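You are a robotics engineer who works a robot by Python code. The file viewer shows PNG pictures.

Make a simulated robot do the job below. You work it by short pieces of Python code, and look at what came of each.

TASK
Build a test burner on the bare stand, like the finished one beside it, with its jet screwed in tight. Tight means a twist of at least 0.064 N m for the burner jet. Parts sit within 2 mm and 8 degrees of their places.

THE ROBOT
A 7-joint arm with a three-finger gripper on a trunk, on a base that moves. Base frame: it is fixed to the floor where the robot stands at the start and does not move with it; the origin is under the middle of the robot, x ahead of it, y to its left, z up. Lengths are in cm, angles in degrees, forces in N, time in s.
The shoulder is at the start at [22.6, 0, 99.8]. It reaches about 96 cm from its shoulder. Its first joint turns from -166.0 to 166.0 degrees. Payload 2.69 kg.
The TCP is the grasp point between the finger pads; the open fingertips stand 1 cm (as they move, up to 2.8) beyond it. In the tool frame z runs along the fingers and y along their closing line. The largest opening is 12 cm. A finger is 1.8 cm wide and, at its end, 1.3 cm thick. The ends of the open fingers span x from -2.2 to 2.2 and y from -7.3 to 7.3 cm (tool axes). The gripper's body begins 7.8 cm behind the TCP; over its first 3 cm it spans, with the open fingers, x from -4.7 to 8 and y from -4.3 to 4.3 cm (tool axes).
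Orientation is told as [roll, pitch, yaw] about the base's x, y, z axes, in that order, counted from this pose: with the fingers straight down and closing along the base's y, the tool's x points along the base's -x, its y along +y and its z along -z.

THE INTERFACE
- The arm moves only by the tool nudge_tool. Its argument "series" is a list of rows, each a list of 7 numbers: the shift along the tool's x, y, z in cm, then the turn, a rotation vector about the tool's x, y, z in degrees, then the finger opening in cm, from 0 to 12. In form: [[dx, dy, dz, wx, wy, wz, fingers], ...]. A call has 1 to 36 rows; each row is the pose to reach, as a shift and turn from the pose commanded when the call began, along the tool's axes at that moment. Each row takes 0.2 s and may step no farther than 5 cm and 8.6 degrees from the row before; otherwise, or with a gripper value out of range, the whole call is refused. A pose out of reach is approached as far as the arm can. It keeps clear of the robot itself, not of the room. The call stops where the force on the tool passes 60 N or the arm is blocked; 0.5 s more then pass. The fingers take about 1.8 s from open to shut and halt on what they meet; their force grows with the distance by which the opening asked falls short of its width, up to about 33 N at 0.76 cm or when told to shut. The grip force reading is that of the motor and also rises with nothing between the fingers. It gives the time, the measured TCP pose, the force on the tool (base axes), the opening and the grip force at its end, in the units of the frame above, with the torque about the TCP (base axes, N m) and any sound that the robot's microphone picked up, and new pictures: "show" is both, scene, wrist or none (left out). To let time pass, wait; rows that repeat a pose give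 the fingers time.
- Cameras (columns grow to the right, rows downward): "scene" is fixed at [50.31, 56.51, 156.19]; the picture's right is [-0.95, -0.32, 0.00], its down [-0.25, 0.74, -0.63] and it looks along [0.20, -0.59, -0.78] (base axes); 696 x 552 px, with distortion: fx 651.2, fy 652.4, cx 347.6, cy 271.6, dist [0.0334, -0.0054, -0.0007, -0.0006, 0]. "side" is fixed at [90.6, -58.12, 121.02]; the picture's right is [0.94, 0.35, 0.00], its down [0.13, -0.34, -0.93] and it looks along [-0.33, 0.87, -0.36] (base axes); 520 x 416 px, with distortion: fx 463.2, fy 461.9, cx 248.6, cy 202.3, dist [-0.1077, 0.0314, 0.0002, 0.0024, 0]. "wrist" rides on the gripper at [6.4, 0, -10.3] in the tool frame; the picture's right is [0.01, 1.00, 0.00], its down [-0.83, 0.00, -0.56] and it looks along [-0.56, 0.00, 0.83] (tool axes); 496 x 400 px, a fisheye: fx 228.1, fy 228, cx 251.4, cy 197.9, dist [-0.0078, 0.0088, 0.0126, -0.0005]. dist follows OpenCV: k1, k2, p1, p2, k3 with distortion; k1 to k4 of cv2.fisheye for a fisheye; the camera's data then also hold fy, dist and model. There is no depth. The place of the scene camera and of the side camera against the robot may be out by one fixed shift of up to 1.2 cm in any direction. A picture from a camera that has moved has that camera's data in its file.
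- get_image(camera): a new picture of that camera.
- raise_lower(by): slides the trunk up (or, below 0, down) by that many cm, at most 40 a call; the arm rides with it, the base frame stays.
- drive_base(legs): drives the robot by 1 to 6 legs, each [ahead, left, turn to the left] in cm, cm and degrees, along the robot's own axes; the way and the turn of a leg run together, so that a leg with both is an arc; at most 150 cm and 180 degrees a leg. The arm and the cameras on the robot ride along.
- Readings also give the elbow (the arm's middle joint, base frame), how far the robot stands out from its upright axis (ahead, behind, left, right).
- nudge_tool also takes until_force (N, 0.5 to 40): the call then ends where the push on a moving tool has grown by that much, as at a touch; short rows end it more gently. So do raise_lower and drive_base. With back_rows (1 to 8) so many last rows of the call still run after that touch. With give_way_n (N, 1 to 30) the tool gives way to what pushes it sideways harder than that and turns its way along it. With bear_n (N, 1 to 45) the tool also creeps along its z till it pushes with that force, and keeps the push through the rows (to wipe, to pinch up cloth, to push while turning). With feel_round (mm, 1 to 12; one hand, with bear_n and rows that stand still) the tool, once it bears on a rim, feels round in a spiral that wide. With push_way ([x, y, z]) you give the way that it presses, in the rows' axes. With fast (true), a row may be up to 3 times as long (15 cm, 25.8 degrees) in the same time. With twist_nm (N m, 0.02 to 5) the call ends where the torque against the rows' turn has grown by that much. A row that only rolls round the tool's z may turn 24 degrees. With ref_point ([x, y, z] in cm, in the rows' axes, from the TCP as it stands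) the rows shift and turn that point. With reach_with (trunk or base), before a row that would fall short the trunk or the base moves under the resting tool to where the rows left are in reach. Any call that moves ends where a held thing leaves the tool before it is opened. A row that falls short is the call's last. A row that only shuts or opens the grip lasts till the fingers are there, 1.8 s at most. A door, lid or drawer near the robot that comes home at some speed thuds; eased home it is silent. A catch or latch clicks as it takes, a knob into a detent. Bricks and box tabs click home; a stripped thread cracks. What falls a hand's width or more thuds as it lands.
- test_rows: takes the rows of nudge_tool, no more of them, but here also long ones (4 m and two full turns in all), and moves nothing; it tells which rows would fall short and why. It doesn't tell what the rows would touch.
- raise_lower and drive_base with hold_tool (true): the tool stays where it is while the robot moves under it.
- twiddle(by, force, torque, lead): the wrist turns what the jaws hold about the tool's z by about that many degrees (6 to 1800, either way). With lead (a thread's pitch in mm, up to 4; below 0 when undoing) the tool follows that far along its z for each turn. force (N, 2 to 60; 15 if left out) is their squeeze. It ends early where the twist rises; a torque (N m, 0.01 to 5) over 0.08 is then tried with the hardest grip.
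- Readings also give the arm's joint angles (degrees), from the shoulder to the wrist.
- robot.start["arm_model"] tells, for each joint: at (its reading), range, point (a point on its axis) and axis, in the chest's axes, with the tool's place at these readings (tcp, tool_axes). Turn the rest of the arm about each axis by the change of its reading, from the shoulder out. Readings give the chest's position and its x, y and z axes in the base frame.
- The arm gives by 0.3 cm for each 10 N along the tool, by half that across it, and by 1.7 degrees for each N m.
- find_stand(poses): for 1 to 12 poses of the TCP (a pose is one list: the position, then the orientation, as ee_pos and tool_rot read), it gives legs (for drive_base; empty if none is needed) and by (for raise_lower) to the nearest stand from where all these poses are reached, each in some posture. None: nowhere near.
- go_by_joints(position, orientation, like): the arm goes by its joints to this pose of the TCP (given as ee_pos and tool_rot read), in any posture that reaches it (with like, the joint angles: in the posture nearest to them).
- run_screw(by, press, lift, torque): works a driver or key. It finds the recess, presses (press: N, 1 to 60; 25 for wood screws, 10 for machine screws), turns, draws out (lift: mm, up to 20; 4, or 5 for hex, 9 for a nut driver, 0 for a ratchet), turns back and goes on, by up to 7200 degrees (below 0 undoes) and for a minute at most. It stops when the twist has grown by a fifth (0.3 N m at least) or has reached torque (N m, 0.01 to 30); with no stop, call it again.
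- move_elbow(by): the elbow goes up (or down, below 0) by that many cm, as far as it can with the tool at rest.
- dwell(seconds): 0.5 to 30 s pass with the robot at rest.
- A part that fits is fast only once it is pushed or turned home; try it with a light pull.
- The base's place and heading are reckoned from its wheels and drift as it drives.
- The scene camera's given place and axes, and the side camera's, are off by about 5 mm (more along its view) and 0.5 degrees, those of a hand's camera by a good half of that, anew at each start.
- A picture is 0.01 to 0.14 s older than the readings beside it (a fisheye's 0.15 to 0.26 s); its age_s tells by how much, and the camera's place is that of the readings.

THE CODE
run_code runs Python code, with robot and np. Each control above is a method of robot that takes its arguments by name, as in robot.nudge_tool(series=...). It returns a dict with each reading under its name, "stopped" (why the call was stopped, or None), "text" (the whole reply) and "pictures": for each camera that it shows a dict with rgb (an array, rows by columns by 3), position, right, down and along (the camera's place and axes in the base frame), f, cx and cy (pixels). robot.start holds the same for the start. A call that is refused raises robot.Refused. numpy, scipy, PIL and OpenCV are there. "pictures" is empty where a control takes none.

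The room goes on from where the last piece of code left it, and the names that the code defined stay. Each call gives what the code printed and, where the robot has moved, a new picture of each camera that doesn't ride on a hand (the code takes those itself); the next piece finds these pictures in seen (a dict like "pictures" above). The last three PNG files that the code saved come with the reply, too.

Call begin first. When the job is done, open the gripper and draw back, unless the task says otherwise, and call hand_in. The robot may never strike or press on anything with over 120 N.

Request:
begin()

```text
The code runs in /workdir/runs/start0.
t: 0.0
ee_pos: [46.89, 16.37, 105.99]
tool_rot: [0.0, 0.0, 0.0]
wrist_force: [0.4, 1.2, 0.3]
ft_torque: [0.02, 0.0, 0.02]
opening: 12.01
grip_force: 0.0
joint angles: [33.4, 109.6, -48.2, 120.6, -49.1, 111.7, -77.1]
elbow: [51.4, -16.14, 114.02]
trunk travel left (down, up): [-57.5, 3.8]
robot x, y, heading: [0.02, 0.19, -0.2]
stands out: [58.9, 30.6, 30.6, 30.6]
chest position: [12.63, -0.0, 99.73]
chest axes: [[1.0, 0.0, 0.0], [0.0, 1.0, 0.0], [0.0, 0.0, 1.0]]
at 0 s; pictures: scene, side
```

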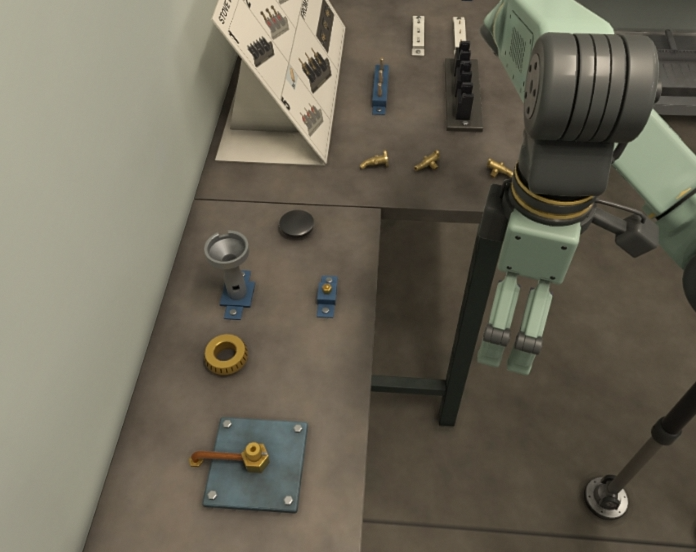

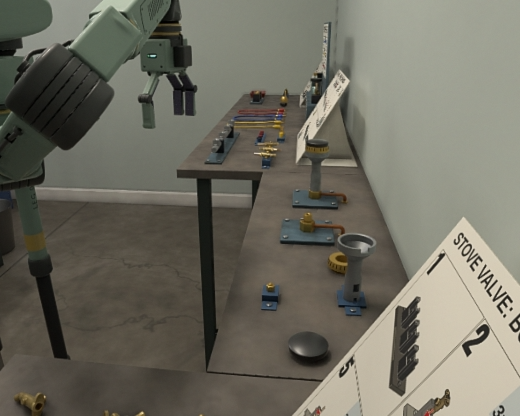

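```python
from PIL import Image
import cv2, json
print(robot.start.keys())
for k,v in robot.start.items():
    if k not in ('pictures','text'): print(k, v)
for c,p in robot.start['pictures'].items():
    print(c,{k:v for k,v in p.items() if k!='rgb'})
def save(img,name,box=None,s=1):
    im=Image.fromarray(img)
    if box: im=im.crop(box)
    im=im.resize((int(im.width*s),int(im.height*s)),Image.BICUBIC)
    im.save(name)
P=robot.start['pictures']
save(P['scene']['rgb'],'a.png',(160,190,380,530),3.5)
save(P['side']['rgb'],'b.png',(230,120,410,380),4.5)
w=robot.get_image(camera='wrist')
print(w.keys())
save(w['pictures']['wrist']['rgb'],'c.png',None,2)
print({k:v for k,v in w['pictures']['wrist'].items() if k!='rgb'})
```

```text
dict_keys(['stopped', 'text', 't', 'ee_pos', 'tool_rot', 'wrist_force', 'ft_torque', 'opening', 'grip_force', 'joint angles', 'elbow', 'trunk travel left (down, up)', 'robot x, y, heading', 'stands out', 'chest position', 'chest axes', 'pictures', 'arm_model'])
stopped None
t 0.0
ee_pos [46.89, 16.37, 105.99]
tool_rot [0.0, 0.0, 0.0]
wrist_force [0.4, 1.2, 0.3]
ft_torque [0.02, 0.0, 0.02]
opening 12.01
grip_force 0.0
joint angles [33.4, 109.6, -48.2, 120.6, -49.1, 111.7, -77.1]
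elbow [51.4, -16.14, 114.02]
trunk travel left (down, up) [-57.5, 3.8]
robot x, y, heading [0.02, 0.19, -0.2]
stands out [58.9, 30.6, 30.6, 30.6]
chest position [12.63, -0.0, 99.73]
chest axes [[1.0, 0.0, 0.0], [0.0, 1.0, 0.0], [0.0, 0.0, 1.0]]
arm_model {'at': [33.43, 109.59, -48.15, 120.62, -49.07, 111.7, -77.09], 'range': [[-164.0, 164.0], [-66.0, 124.0], [-147.0, 147.0], [2.0, 147.0], [-164.0, 164.0], [-115.0, 115.0], [-172.0, 172.0]], 'point': [[10.0, 0.0, 10.0], [10.0, 0.0, 0.0], [18.49, -5.61, 3.62], [39.09, -16.06, 14.29], [39.49, -5.87, 20.7], [34.4, 16.3, 29.76], [34.4, 16.3, 22.76]], 'axis': [[0.0, 0.0, -1.0], [-0.551, -0.8345, 0.0], [0.7862, -0.5191, 0.3353], [-0.5761, -0.4191, 0.7018], [-0.2079, 0.9055, 0.37], [-0.9746, -0.2238, -0.0001], [0.0001, 0.0003, -1.0]], 'slides': [False, False, False, False, False, False, False], 'tcp': [34.4, 16.31, 6.22], 'tool_axes': [[-1.0, -0.0004, -0.0001], [-0.0004, 1.0, 0.0003], [0.0001, 0.0003, -1.0]]}
scene {'position': array([ 50.31,  56.51, 156.19]), 'right': array([-0.9479, -0.3186,  0.    ]), 'down': array([-0.2483,  0.7389, -0.6264]), 'along': array([ 0.1996, -0.5938, -0.7795]), 'f': 651.2, 'cx': 347.6, 'cy': 271.6, 'fy': 652.4, 'dist': array([ 0.0334, -0.0054, -0.0007, -0.0006,  0.    ]), 'model': 'radial', 'age_s': 0.021}
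wrist {'position': array([ 40.62,  16.53, 116.38]), 'right': array([-0.0066,  1.    , -0.    ]), 'down': array([0.831 , 0.0055, 0.5562]), 'along': array([ 0.5562,  0.0036, -0.831 ]), 'f': 228.1, 'cx': 251.4, 'cy': 197.9, 'fy': 228.0, 'dist': array([-0.0078,  0.0088,  0.0126, -0.0005]), 'model': 'fisheye', 'age_s': 0.188}
side {'position': array([ 90.6 , -58.12, 121.02]), 'right': array([0.9372, 0.3487, 0.    ]), 'down': array([ 0.1254, -0.3371, -0.9331]), 'along': array([-0.3254,  0.8745, -0.3596]), 'f': 463.2, 'cx': 248.6, 'cy': 202.3, 'fy': 461.9, 'dist': array([-0.1077,  0.0314,  0.0002,  0.0024,  0.    ]), 'model': 'radial', 'age_s': 0.015}
dict_keys(['stopped', 'text', 'taken', 'pictures'])
{'position': array([ 40.62,  16.53, 116.38]), 'right': array([-0.0066,  1.    , -0.    ]), 'down': array([0.831 , 0.0055, 0.5562]), 'along': array([ 0.5562,  0.0036, -0.831 ]), 'f': 228.1, 'cx': 251.4, 'cy': 197.9, 'fy': 228.0, 'dist': array([-0.0078,  0.0088,  0.0126, -0.0005]), 'model': 'fisheye', 'age_s': 0.188}
at 0 s; pictures: a.png, b.png, c.png
```

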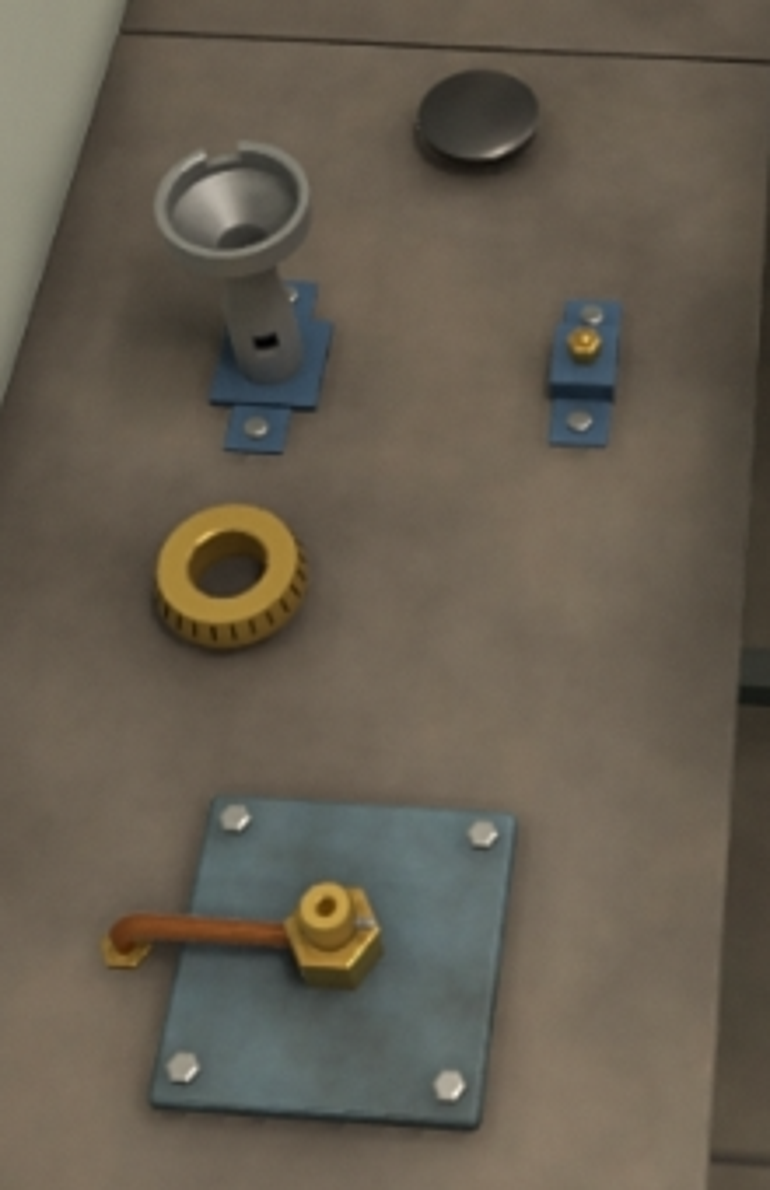

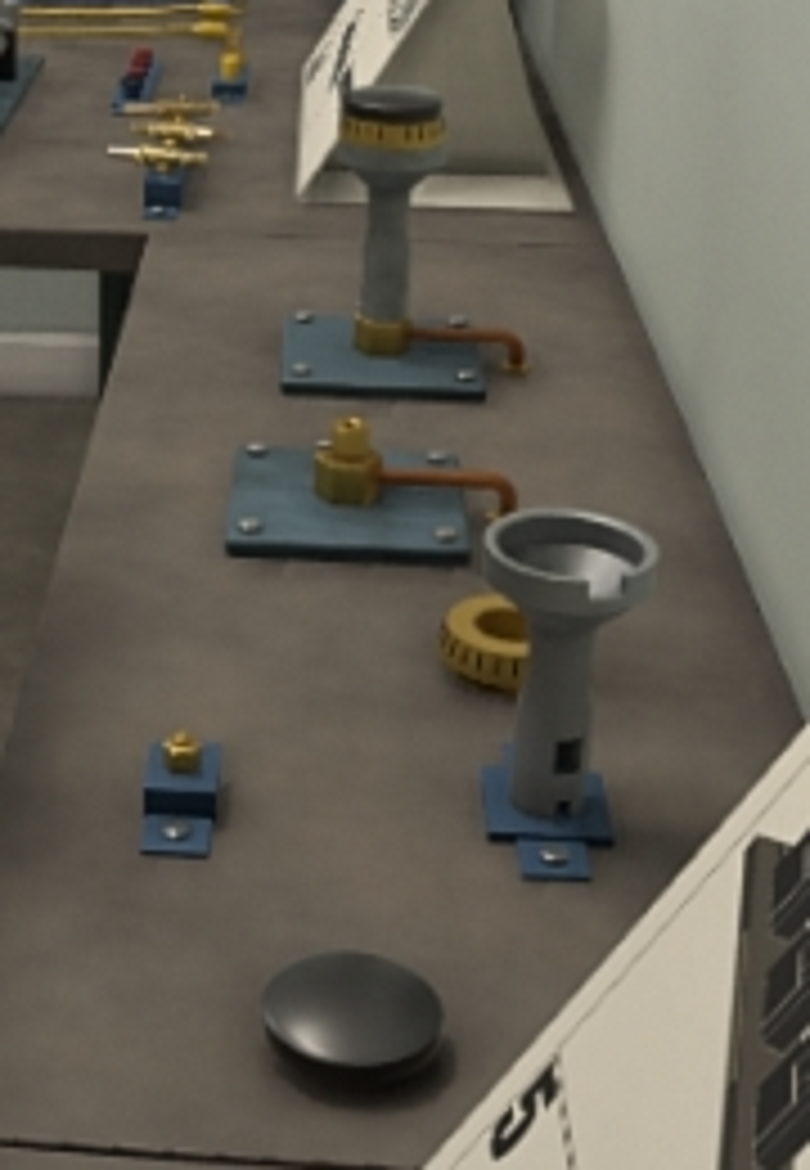

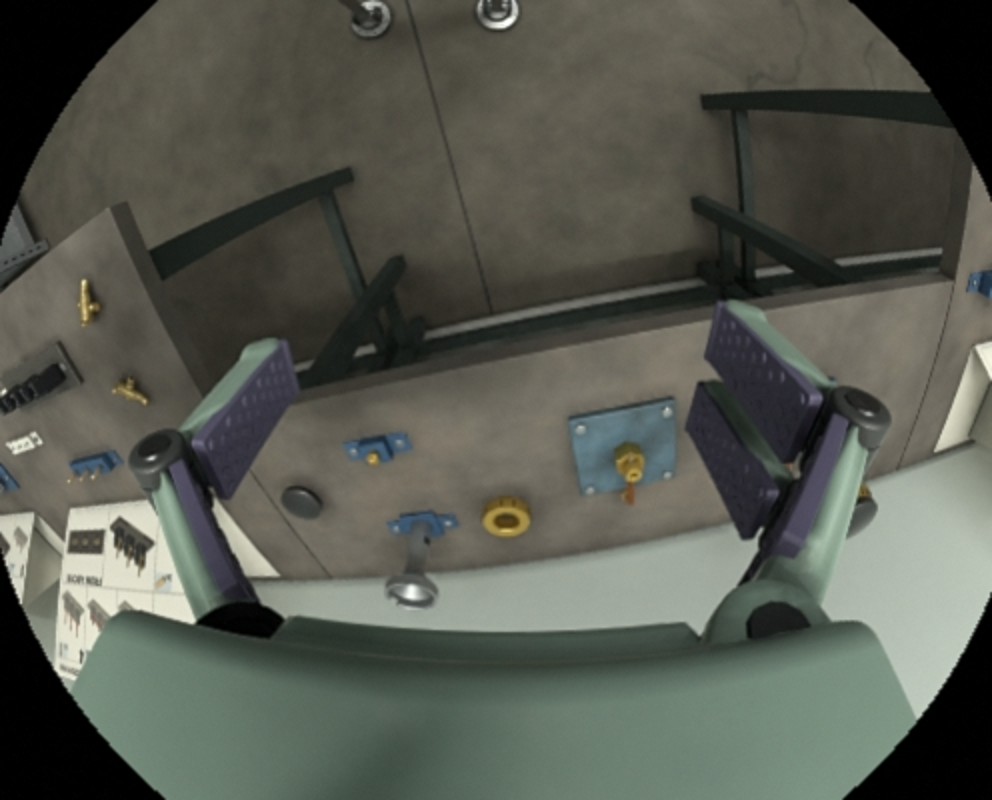

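```python
from scipy.spatial.transform import Rotation as Rot
def ray(p,u,v):
    K=np.array([[p['f'],0,p['cx']],[0,p['fy'],p['cy']],[0,0,1.]])
    pt=np.array([[[u,v]]],float)
    if p['model']=='fisheye': n=cv2.fisheye.undistortPoints(pt,K,np.array(p['dist'],float))[0,0]
    else: n=cv2.undistortPoints(pt,K,np.array(p['dist'],float))[0,0]
    d=n[0]*p['right']+n[1]*p['down']+p['along']
    return np.array(p['position'],float),d/np.linalg.norm(d)
def proj(p,X):
    X=np.atleast_2d(np.array(X,float))-p['position']
    c=np.stack([X@p['right'],X@p['down'],X@p['along']],1)
    K=np.array([[p['f'],0,p['cx']],[0,p['fy'],p['cy']],[0,0,1.]])
    if p['model']=='fisheye': o,_=cv2.fisheye.projectPoints(c[None],np.zeros(3),np.zeros(3),K,np.array(p['dist'],float))
    else: o,_=cv2.projectPoints(c,np.zeros(3),np.zeros(3),K,np.array(p['dist'],float))
    return o.reshape(-1,2)
def tri(obs):
    A=np.zeros((3,3));b=np.zeros(3);R=[]
    for p,u,v in obs:
        o,d=ray(p,u,v);M=np.eye(3)-np.outer(d,d);A+=M;b+=M@o;R.append((o,M))
    X=np.linalg.solve(A,b)
    return X.round(2),[round(float(np.linalg.norm(M@(X-o))),2) for o,M in R]
def onz(p,u,v,z):
    o,d=ray(p,u,v);return (o+d*(z-o[2])/d[2]).round(2)
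W0=w['pictures']['wrist'];S0=P['scene'];D0=P['side']
sc=lambda x,y:(S0,160+x/3.5-.5,190+y/3.5-.5)
sd=lambda x,y:(D0,230+x/4.5-.5,120+y/4.5-.5)
wr=lambda x,y:(W0,x/2-.5,y/2-.5)
for n,o in dict(jet=[sc(585,338),sd(182,737),wr(374,460)],stand=[sc(325,905),sd(351,424),wr(633,475)],cap=[sc(478,113),sd(352,1005),wr(301,503)],crown=[sc(229,564),sd(503,622),wr(507,519)],tube=[sc(232,198),sd(571,546),wr(412,593)],
  b1=[sc(235,817),sd(447,533)],b2=[sc(483,832),sd(249,524),wr(580,429)],b3=[sc(450,1085),sd(256,449),wr(668,411)],b4=[sc(183,1067),sd(437,457),wr(671,476)]).items():
    print(n,tri(o),tri(o[:2]))
```

```text
jet (array([71.32,  3.46, 82.21]), [0.14, 0.01, 0.14]) (array([71.28,  3.58, 82.15]), [0.01, 0.01])
stand (array([71.1 , 29.8 , 84.14]), [0.32, 0.12, 0.38]) (array([70.94, 30.02, 83.97]), [0.01, 0.01])
cap (array([80.33, -7.91, 81.06]), [0.24, 0.13, 0.31]) (array([80.39, -7.68, 81.06]), [0.06, 0.06])
crown (array([80.6 , 17.41, 81.6 ]), [0.31, 0.19, 0.3]) (array([80.52, 17.67, 81.5 ]), [0.16, 0.16])
tube (array([83.97,  7.04, 90.19]), [0.25, 0.12, 0.22]) (array([83.96,  7.29, 90.2 ]), [0.11, 0.11])
b1 (array([76.29, 26.79, 80.67]), [0.03, 0.03]) (array([76.29, 26.79, 80.67]), [0.03, 0.03])
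b2 (array([67.82, 24.39, 80.87]), [0.28, 0.08, 0.32]) (array([67.67, 24.55, 80.71]), [0.03, 0.03])
b3 (array([65.63, 33.14, 80.79]), [0.26, 0.14, 0.34]) (array([65.48, 33.22, 80.61]), [0.06, 0.06])
b4 (array([74.25, 35.41, 80.93]), [0.3, 0.33, 0.54]) (array([74.09, 35.44, 80.57]), [0.02, 0.02])
at 0 s; pictures: none, as the robot has not moved
```

```python
R0=np.diag([-1.,1,-1])
def Rof(rpy): return Rot.from_euler('xyz',rpy,degrees=True).as_matrix()@R0
def rpyof(R): return Rot.from_matrix(R@R0.T).as_euler('xyz',degrees=True)
st=dict(r=robot.start,op=12.0)
def upd(r):
    st['r']=r; return r
def pose(): return np.array(st['r']['ee_pos'],float),Rof(st['r']['tool_rot'])
def brief(r=None):
    r=r or st['r']
    print({k:r.get(k) for k in ['t','stopped','ee_pos','tool_rot','wrist_force','ft_torque','opening','grip_force','joint angles']}, [ (k,r[k]) for k in r if 'sound' in k or 'mean' in k])
def mkrows(pos,R,op,step=3.,astep=6.,p0=None,Ra=None,minrows=1):
    if p0 is None: p0,Ra=pose()
    d=Ra.T@(np.array(pos,float)-p0); rv=Rot.from_matrix(Ra.T@R).as_rotvec(degrees=True)
    n=int(max(minrows,np.ceil(np.linalg.norm(d)/step),np.ceil(np.linalg.norm(rv)/astep)))
    return [[*map(float,d*k/n),*map(float,rv*k/n),float(op)] for k in range(1,n+1)]
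def goto(pos,rpy=None,op=None,step=3.,astep=6.,R=None,quiet=False,**kw):
    if op is None: op=st['op']
    st['op']=op
    if R is None: R=Rof(rpy) if rpy is not None else pose()[1]
    while True:
        rows=mkrows(pos,R,op,step,astep)
        r=upd(robot.nudge_tool(series=rows[:36],**kw))
        if len(rows)<=36 or r['stopped']: break
    if not quiet or r['stopped']: brief(r)
    return r
def test(pos,rpy):
    rows=mkrows(pos,Rof(rpy),st['op'],step=10,astep=20)
    print(robot.test_rows(series=rows)['text'])
def wpic(name=None,box=None,s=2):
    p=robot.get_image(camera='wrist')['pictures']['wrist']
    if name: save(p['rgb'],name,box,s)
    return p
for uv in [(195,200),(83,550),(381,208),(362,550)]: print(onz(S0,*uv,79.6))
print('finished',onz(*sd(383,320),82.5), onz(*sd(303,316),80.7),onz(*sd(301,370),80.7),onz(*sd(466,374),80.7),onz(*sd(459,319),80.7))
for pos in [(71,30,85),(71.3,3.5,82),(84,7,89),(80.5,17.5,81),(80.3,-7.8,81),(71,30,105),(84,7,100),(60,52,98)]:
    print(pos); test(pos,(0,0,14.5))
print(robot.find_stand(poses=[[*p,0,0,14.5] for p in [(71,30,85),(71.3,3.5,82),(84,7,89),(80.5,17.5,81),(80.3,-7.8,81),(71,30,105),(84,7,100)]])['text'])
```

```text
[98.6  -8.15 79.6 ]
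[85.2  45.24 79.6 ]
[ 68.99 -16.21  79.6 ]
[55.67 35.48 79.6 ]
finished [68.26 48.84 82.5 ] [62.71 52.89 80.7 ] [64.86 44.35 80.7 ] [73.36 46.87 80.7 ] [71.3  55.55 80.7 ]
(71, 30, 85)
every row is in reach
(71.3, 3.5, 82)
every row is in reach
(84, 7, 89)
every row is in reach
(80.5, 17.5, 81)
every row is in reach
(80.3, -7.8, 81)
every row is in reach
(71, 30, 105)
every row is in reach
(84, 7, 100)
every row is in reach
(60, 52, 98)
every row is in reach
legs: [[7.5, 0.0, 0.0]]
by: 0.0
at 0 s; pictures: scene, side
```

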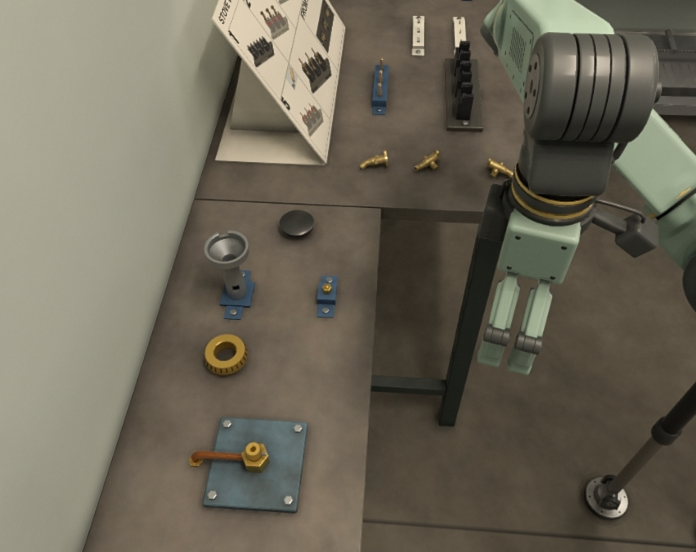

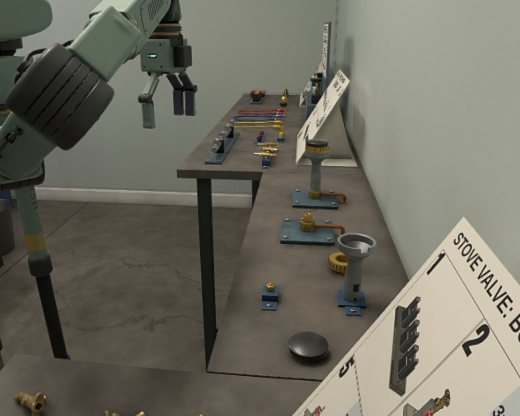

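```python
YAW=14.5
U=np.array([np.cos(np.radians(YAW)),np.sin(np.radians(YAW)),0]);V=np.array([-U[1],U[0],0]);Z=np.array([0,0,1.])
FIN=np.array([68.1,49.9,0])
goto(FIN-9*U+Z*104,(0,0,YAW))
F1=wpic('a.png',None,2)
goto(FIN-9*U+Z*92,(0,0,YAW))
F2=wpic('b.png',None,2)
```

```text
{'t': 2.9, 'stopped': None, 'ee_pos': [59.52, 47.66, 103.88], 'tool_rot': [-0.1, 0.0, 14.3], 'wrist_force': [0.8, 0.9, 0.3], 'ft_torque': [0.01, -0.03, 0.02], 'opening': 12.01, 'grip_force': 0.1, 'joint angles': [-20.4, 112.7, -79.9, 58.4, -75.0, 110.0, -110.9]} []
{'t': 4.2, 'stopped': None, 'ee_pos': [59.23, 47.55, 91.98], 'tool_rot': [0.0, -0.4, 14.3], 'wrist_force': [0.0, 0.3, 0.4], 'ft_torque': [0.01, -0.03, -0.02], 'opening': 12.01, 'grip_force': 0.1, 'joint angles': [-14.9, 103.7, -83.6, 72.9, -78.9, 99.9, -104.8]} []
at 4 s; pictures: scene, side, a.png, b.png
```

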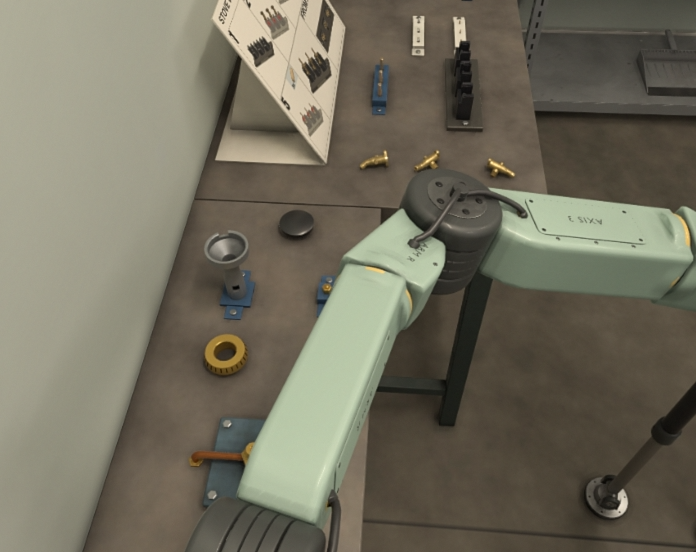

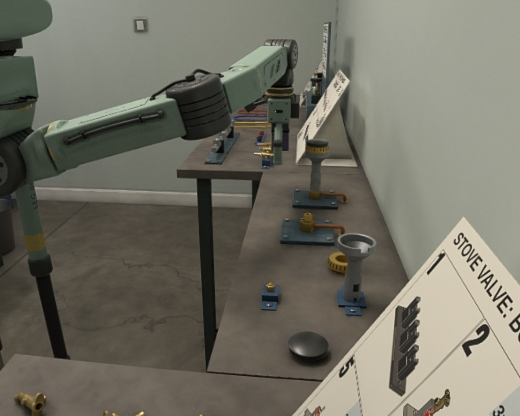

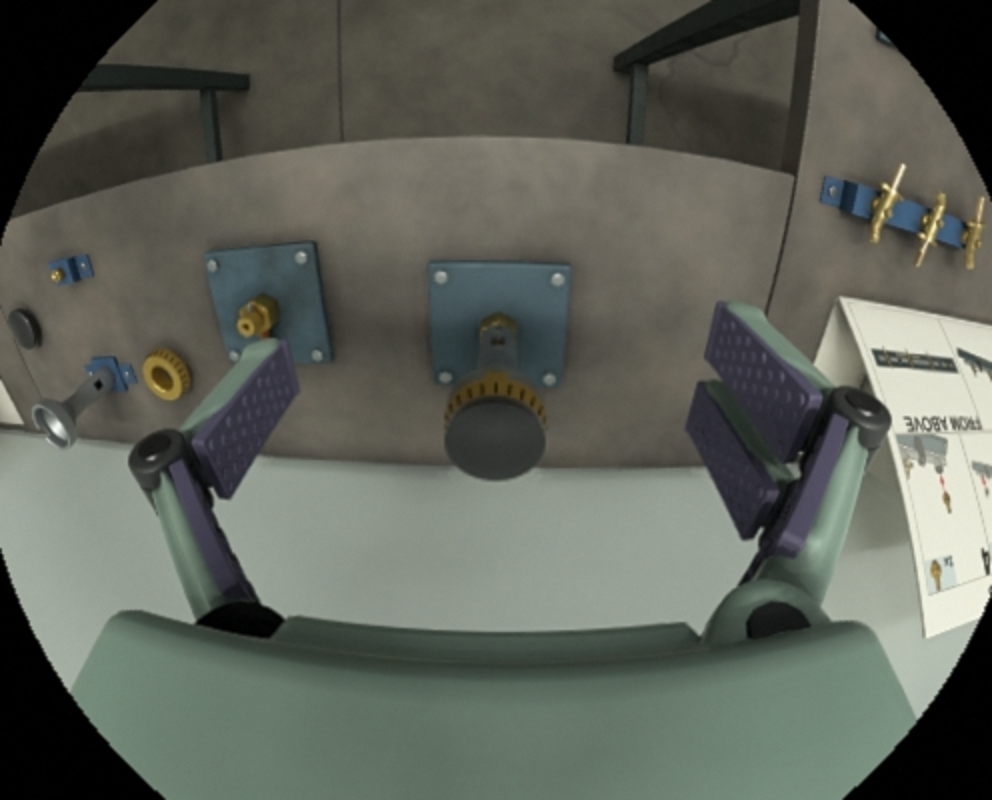

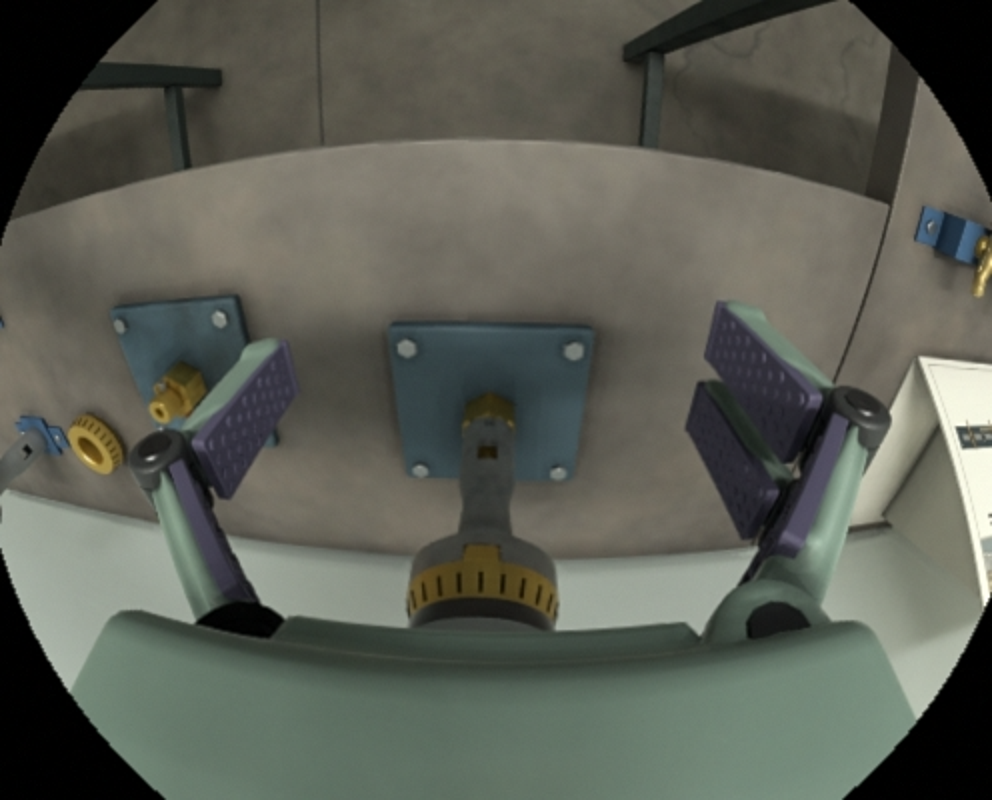

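```python
print(st['r']['elbow'], st['r']['chest position'])
save(F2['rgb'],'a.png',(185,170,305,330),6)
goto(FIN-9*U+Z*93,(0,-35,YAW))
F3=wpic('b.png',None,2)
save(F3['rgb'],'c.png',(180,70,320,320),4)
print(st['r']['elbow'])
```

```text
[55.23, 12.7, 108.68] [12.63, -0.0, 99.73]
{'t': 6.0, 'stopped': None, 'ee_pos': [59.46, 47.72, 93.25], 'tool_rot': [0.3, -34.6, 14.7], 'wrist_force': [0.8, 0.0, -0.1], 'ft_torque': [-0.01, -0.03, -0.02], 'opening': 12.01, 'grip_force': 0.1, 'joint angles': [-9.5, 109.5, -87.6, 99.8, -104.9, 91.4, -85.6]} []
[55.57, 9.08, 112.06]
at 6 s; pictures: scene, side, a.png, b.png, c.png
```

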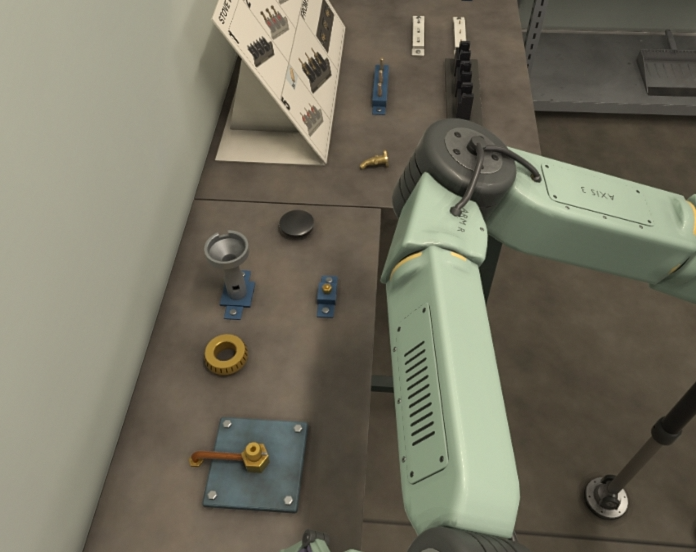

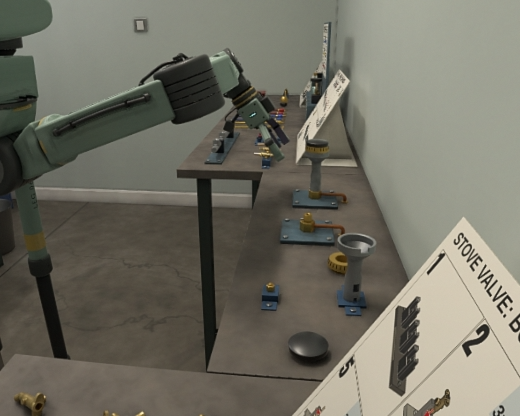

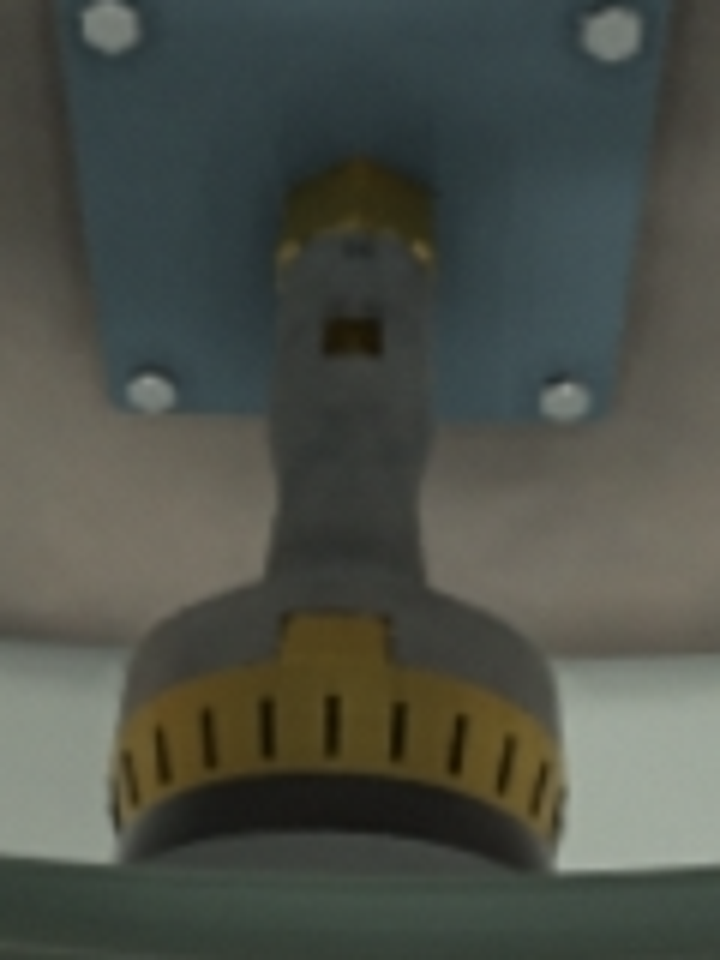

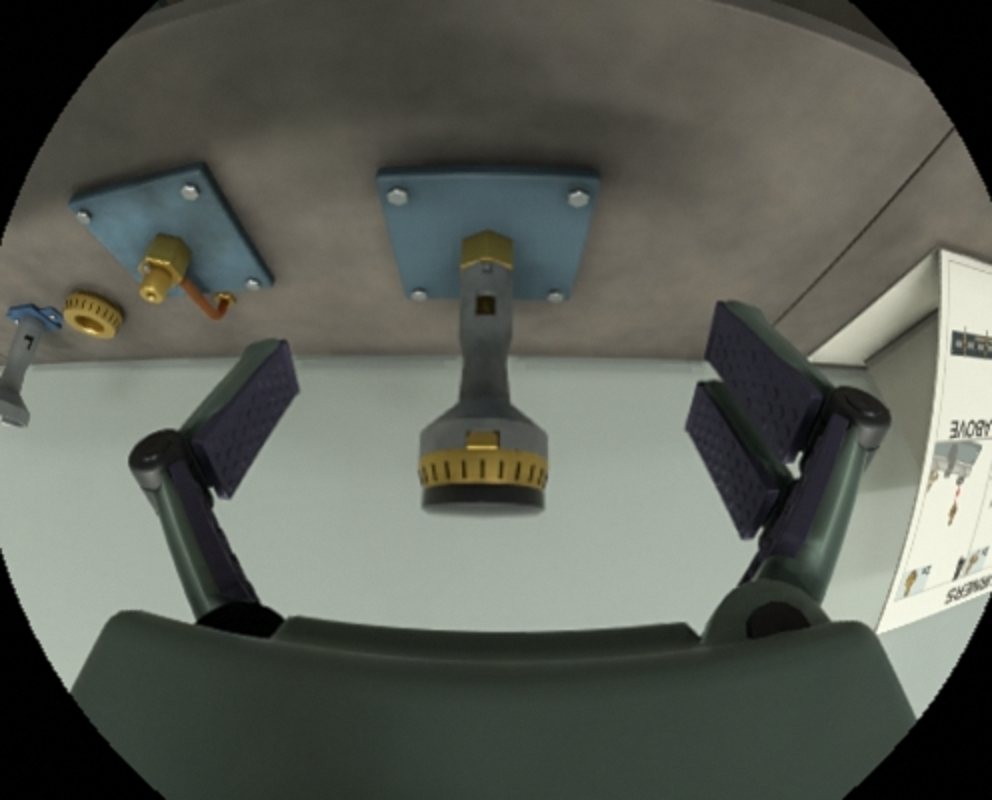

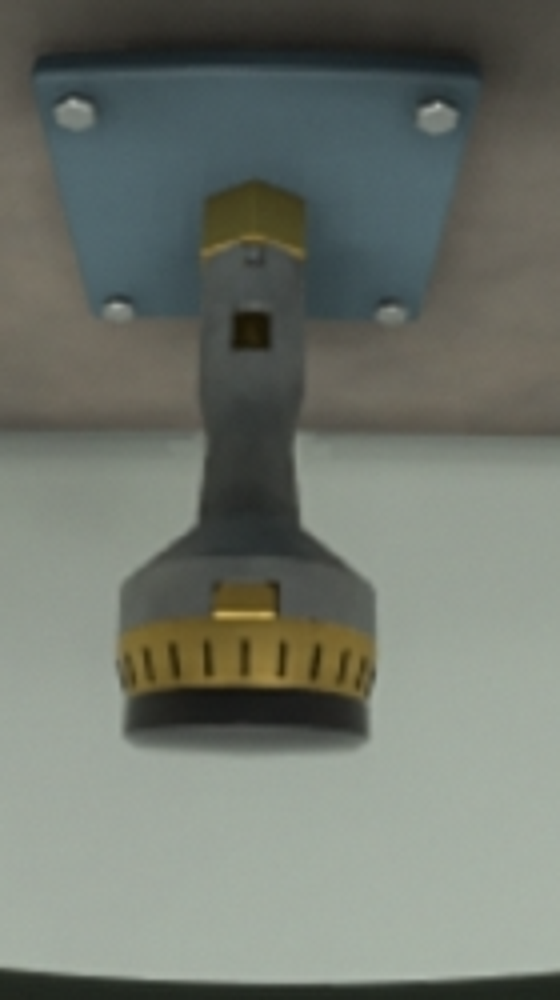

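```python
STD=np.array([71.1,29.8,0])
views={}
def view(name):
    p=wpic(); p['tcp'],p['R']=pose(); views[name]=p; return p
goto(FIN-11*U+Z*100,(0,-20,YAW),quiet=True)
goto(STD-6*U+Z*98,(0,0,YAW),quiet=True)
view('s_hi')
goto(STD+Z*88,(0,0,YAW))
view('s0')
print(st['r']['elbow'])
save(views['s_hi']['rgb'],'a.png',None,2)
save(views['s0']['rgb'],'b.png',None,2)
```

```text
{'t': 10.2, 'stopped': None, 'ee_pos': [71.26, 29.68, 87.85], 'tool_rot': [-0.1, 0.3, 14.3], 'wrist_force': [-1.5, 1.0, 0.4], 'ft_torque': [0.0, 0.01, -0.01], 'opening': 12.01, 'grip_force': 0.1, 'joint angles': [11.1, 98.9, -82.6, 83.8, -81.7, 98.4, -120.4]} []
[58.28, -3.43, 105.44]
at 10 s; pictures: scene, side, a.png, b.png
```

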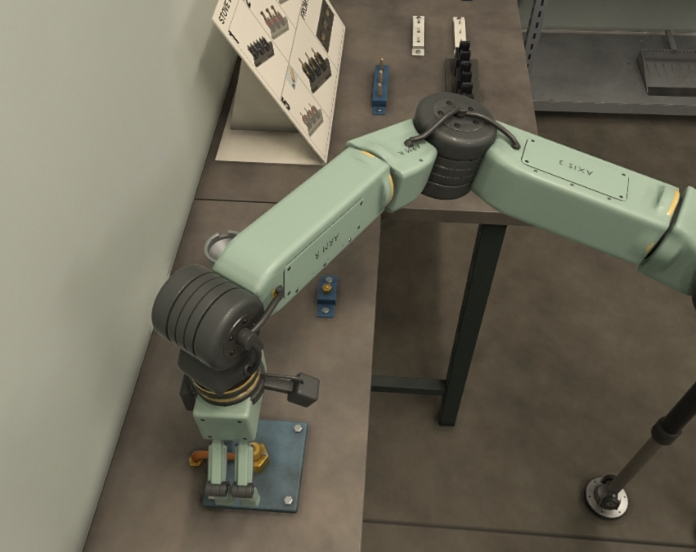

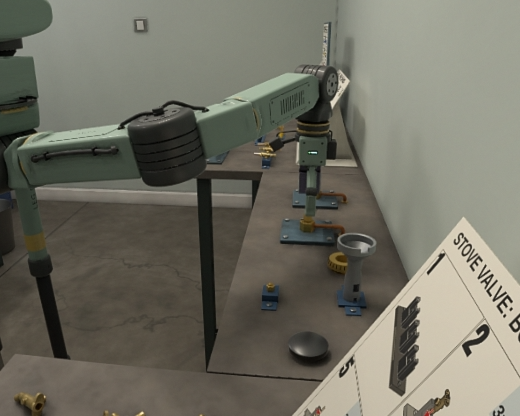

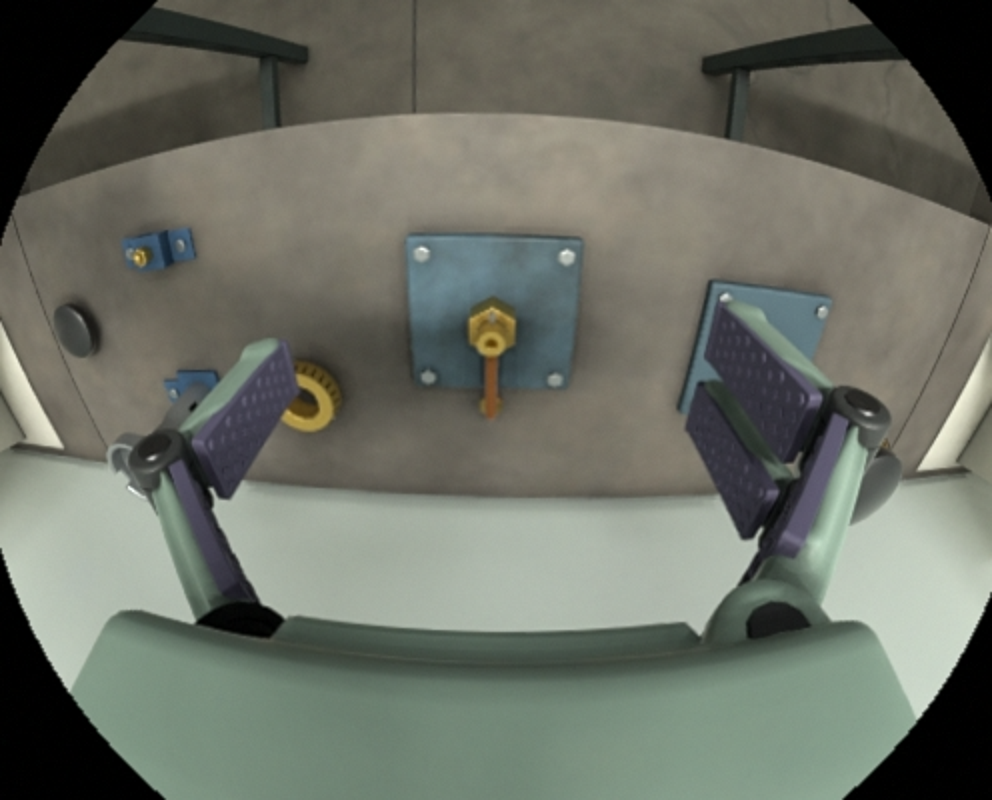

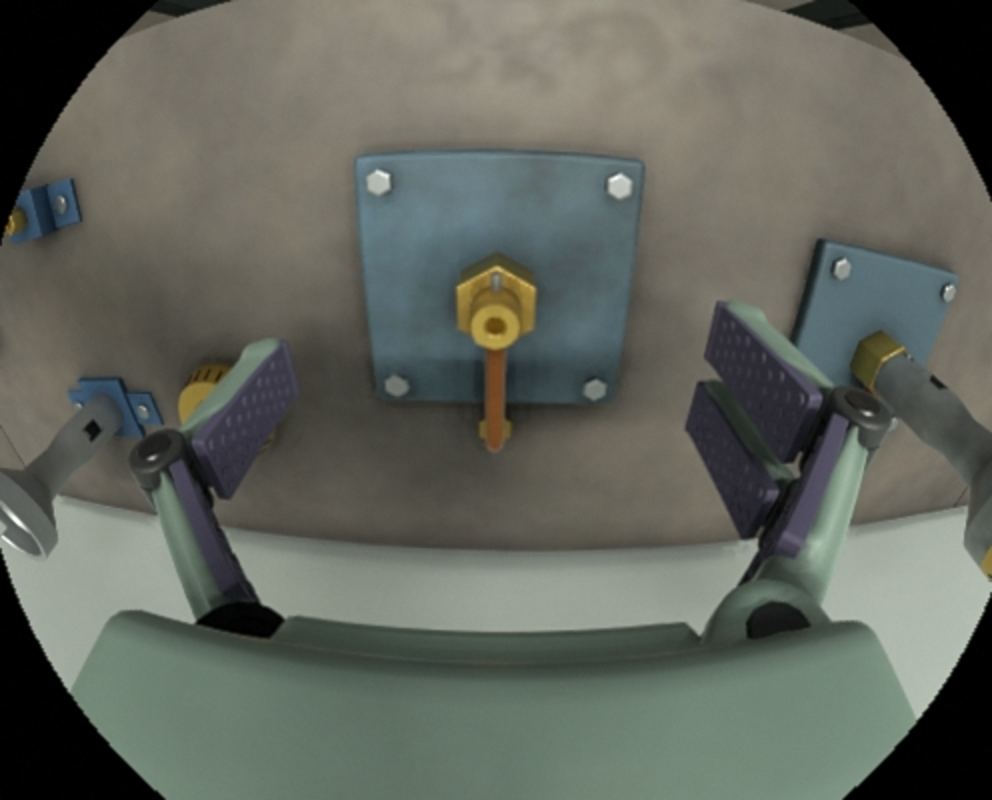

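```python
X,e=tri([(seen['scene'],306,390),(seen['side'],276,141)]); p,R=pose(); print(X,e,R.T@(X-p))
r=upd(robot.move_elbow(by=10)); brief(); print(r['elbow'])
for y in (-25,-65,-105):
    goto(STD+Z*88,(0,0,y)); view('s%d'%y)
def sheet(names,name,box=None,s=2,cols=2):
    ims=[]
    for n in names:
        im=Image.fromarray(views[n]['rgb'])
        if box: im=im.crop(box)
        ims.append(im.resize((int(im.width*s),int(im.height*s)),Image.BICUBIC))
    w,h=ims[0].size; rows=(len(ims)+cols-1)//cols
    o=Image.new('RGB',(w*cols,h*rows))
    for i,im in enumerate(ims): o.paste(im,((i%cols)*w,(i//cols)*h))
    o.save(name)
sheet(['s0','s-25','s-65','s-105'],'a.png',(140,40,360,260),2.5)
```

```text
[64.09 28.53 99.3 ] [0.09, 0.09] [  7.29174431   0.63669618 -11.41310575]
{'t': 11.3, 'stopped': None, 'ee_pos': [71.15, 29.86, 87.85], 'tool_rot': [-0.1, 0.2, 14.4], 'wrist_force': [0.0, -0.5, 0.5], 'ft_torque': [-0.02, 0.02, 0.01], 'opening': 12.01, 'grip_force': 0.2, 'joint angles': [9.8, 117.9, -104.7, 84.1, -60.2, 80.1, -126.4]} []
[54.84, -2.12, 115.63]
{'t': 13.1, 'stopped': None, 'ee_pos': [71.16, 29.73, 87.97], 'tool_rot': [0.1, -0.2, -25.6], 'wrist_force': [-0.1, 0.1, -0.3], 'ft_torque': [0.0, 0.02, 0.03], 'opening': 12.01, 'grip_force': 0.0, 'joint angles': [11.8, 110.0, -94.5, 84.7, -69.9, 87.5, -82.9]} []
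{'t': 14.9, 'stopped': None, 'ee_pos': [71.09, 29.85, 88.19], 'tool_rot': [0.1, -0.2, -64.6], 'wrist_force': [-0.2, 0.5, 0.0], 'ft_torque': [-0.01, 0.01, 0.02], 'opening': 12.01, 'grip_force': 0.0, 'joint angles': [11.6, 110.2, -94.7, 84.6, -69.7, 87.5, -43.7]} []
{'t': 16.7, 'stopped': None, 'ee_pos': [71.12, 29.72, 87.92], 'tool_rot': [-0.1, 0.0, -105.3], 'wrist_force': [0.6, -0.3, 0.1], 'ft_torque': [0.02, 0.03, 0.02], 'opening': 12.01, 'grip_force': 0.1, 'joint angles': [11.6, 110.5, -95.5, 84.4, -68.9, 86.9, -3.4]} []
at 17 s; pictures: scene, side, a.png
```

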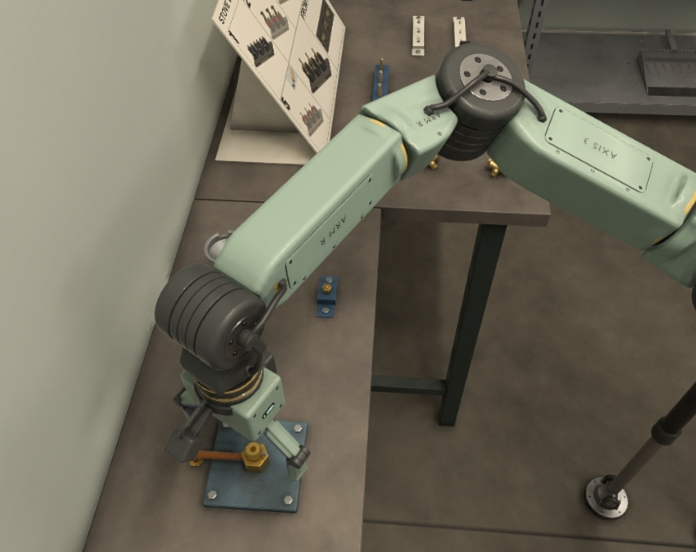

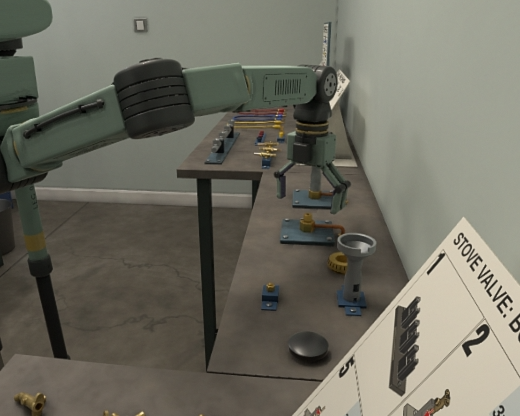

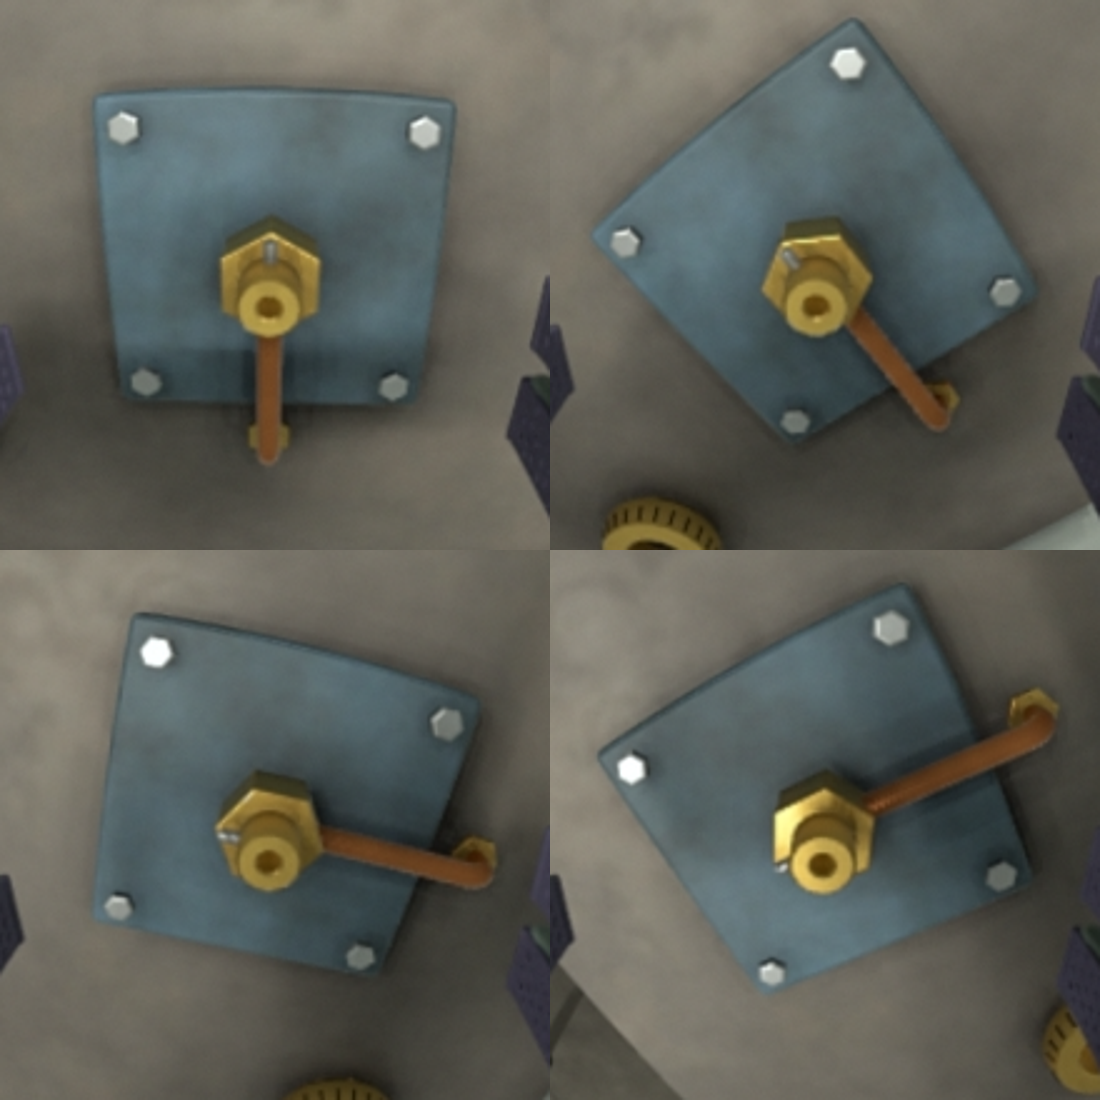

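```python
for i in range(3):
    r=upd(robot.dwell(seconds=0.5)); print(r['ee_pos'],r['tool_rot'],r['wrist_force'],r['ft_torque']); print(wpic()['position'])
def view(name):
    upd(robot.dwell(seconds=0.5))
    p=wpic(); p['tcp'],p['R']=pose(); views[name]=p; print(name,st['r']['ee_pos'],st['r']['tool_rot']); return p
view('c0')
goto(STD+Z*88,(0,0,-160),quiet=True); view('c1')
goto(STD+Z*88,(0,0,-60),quiet=True); view('c2')
goto(STD+Z*88,(0,0,YAW),quiet=True); view('c3')
goto(STD+Z*87-3*U,(0,-30,YAW),quiet=True); view('c4')
goto(STD+Z*95,(0,0,YAW),quiet=True); view('c5')
sheet(['c0','c1','c2','c3','c4','c5'],'a.png',(140,40,360,260),2.2,3)
```

```text
[71.13, 29.74, 87.95] [-0.1, 0.0, -105.2] [0.1, -0.8, -0.5] [0.0, 0.01, -0.01]
[72.83 36.11 98.13]
[71.13, 29.74, 87.95] [-0.1, 0.1, -105.1] [0.2, 0.3, 0.3] [0.0, 0.01, -0.01]
[72.83 36.11 98.14]
[71.13, 29.74, 87.94] [-0.1, 0.0, -105.1] [-0.6, 0.6, 0.0] [0.0, 0.01, -0.01]
[72.83 36.11 98.13]
c0 [71.13, 29.74, 87.95] [-0.1, 0.1, -105.1]
c1 [71.18, 29.61, 87.97] [-0.2, 0.1, -159.7]
c2 [70.9, 29.98, 87.96] [-0.3, -0.3, -60.4]
c3 [71.22, 29.81, 88.01] [-0.1, -0.1, 14.4]
c4 [68.19, 29.19, 87.07] [0.2, -30.1, 14.6]
c5 [71.16, 29.59, 94.86] [0.4, 0.2, 14.5]
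at 33 s; pictures: scene, side, a.png
```

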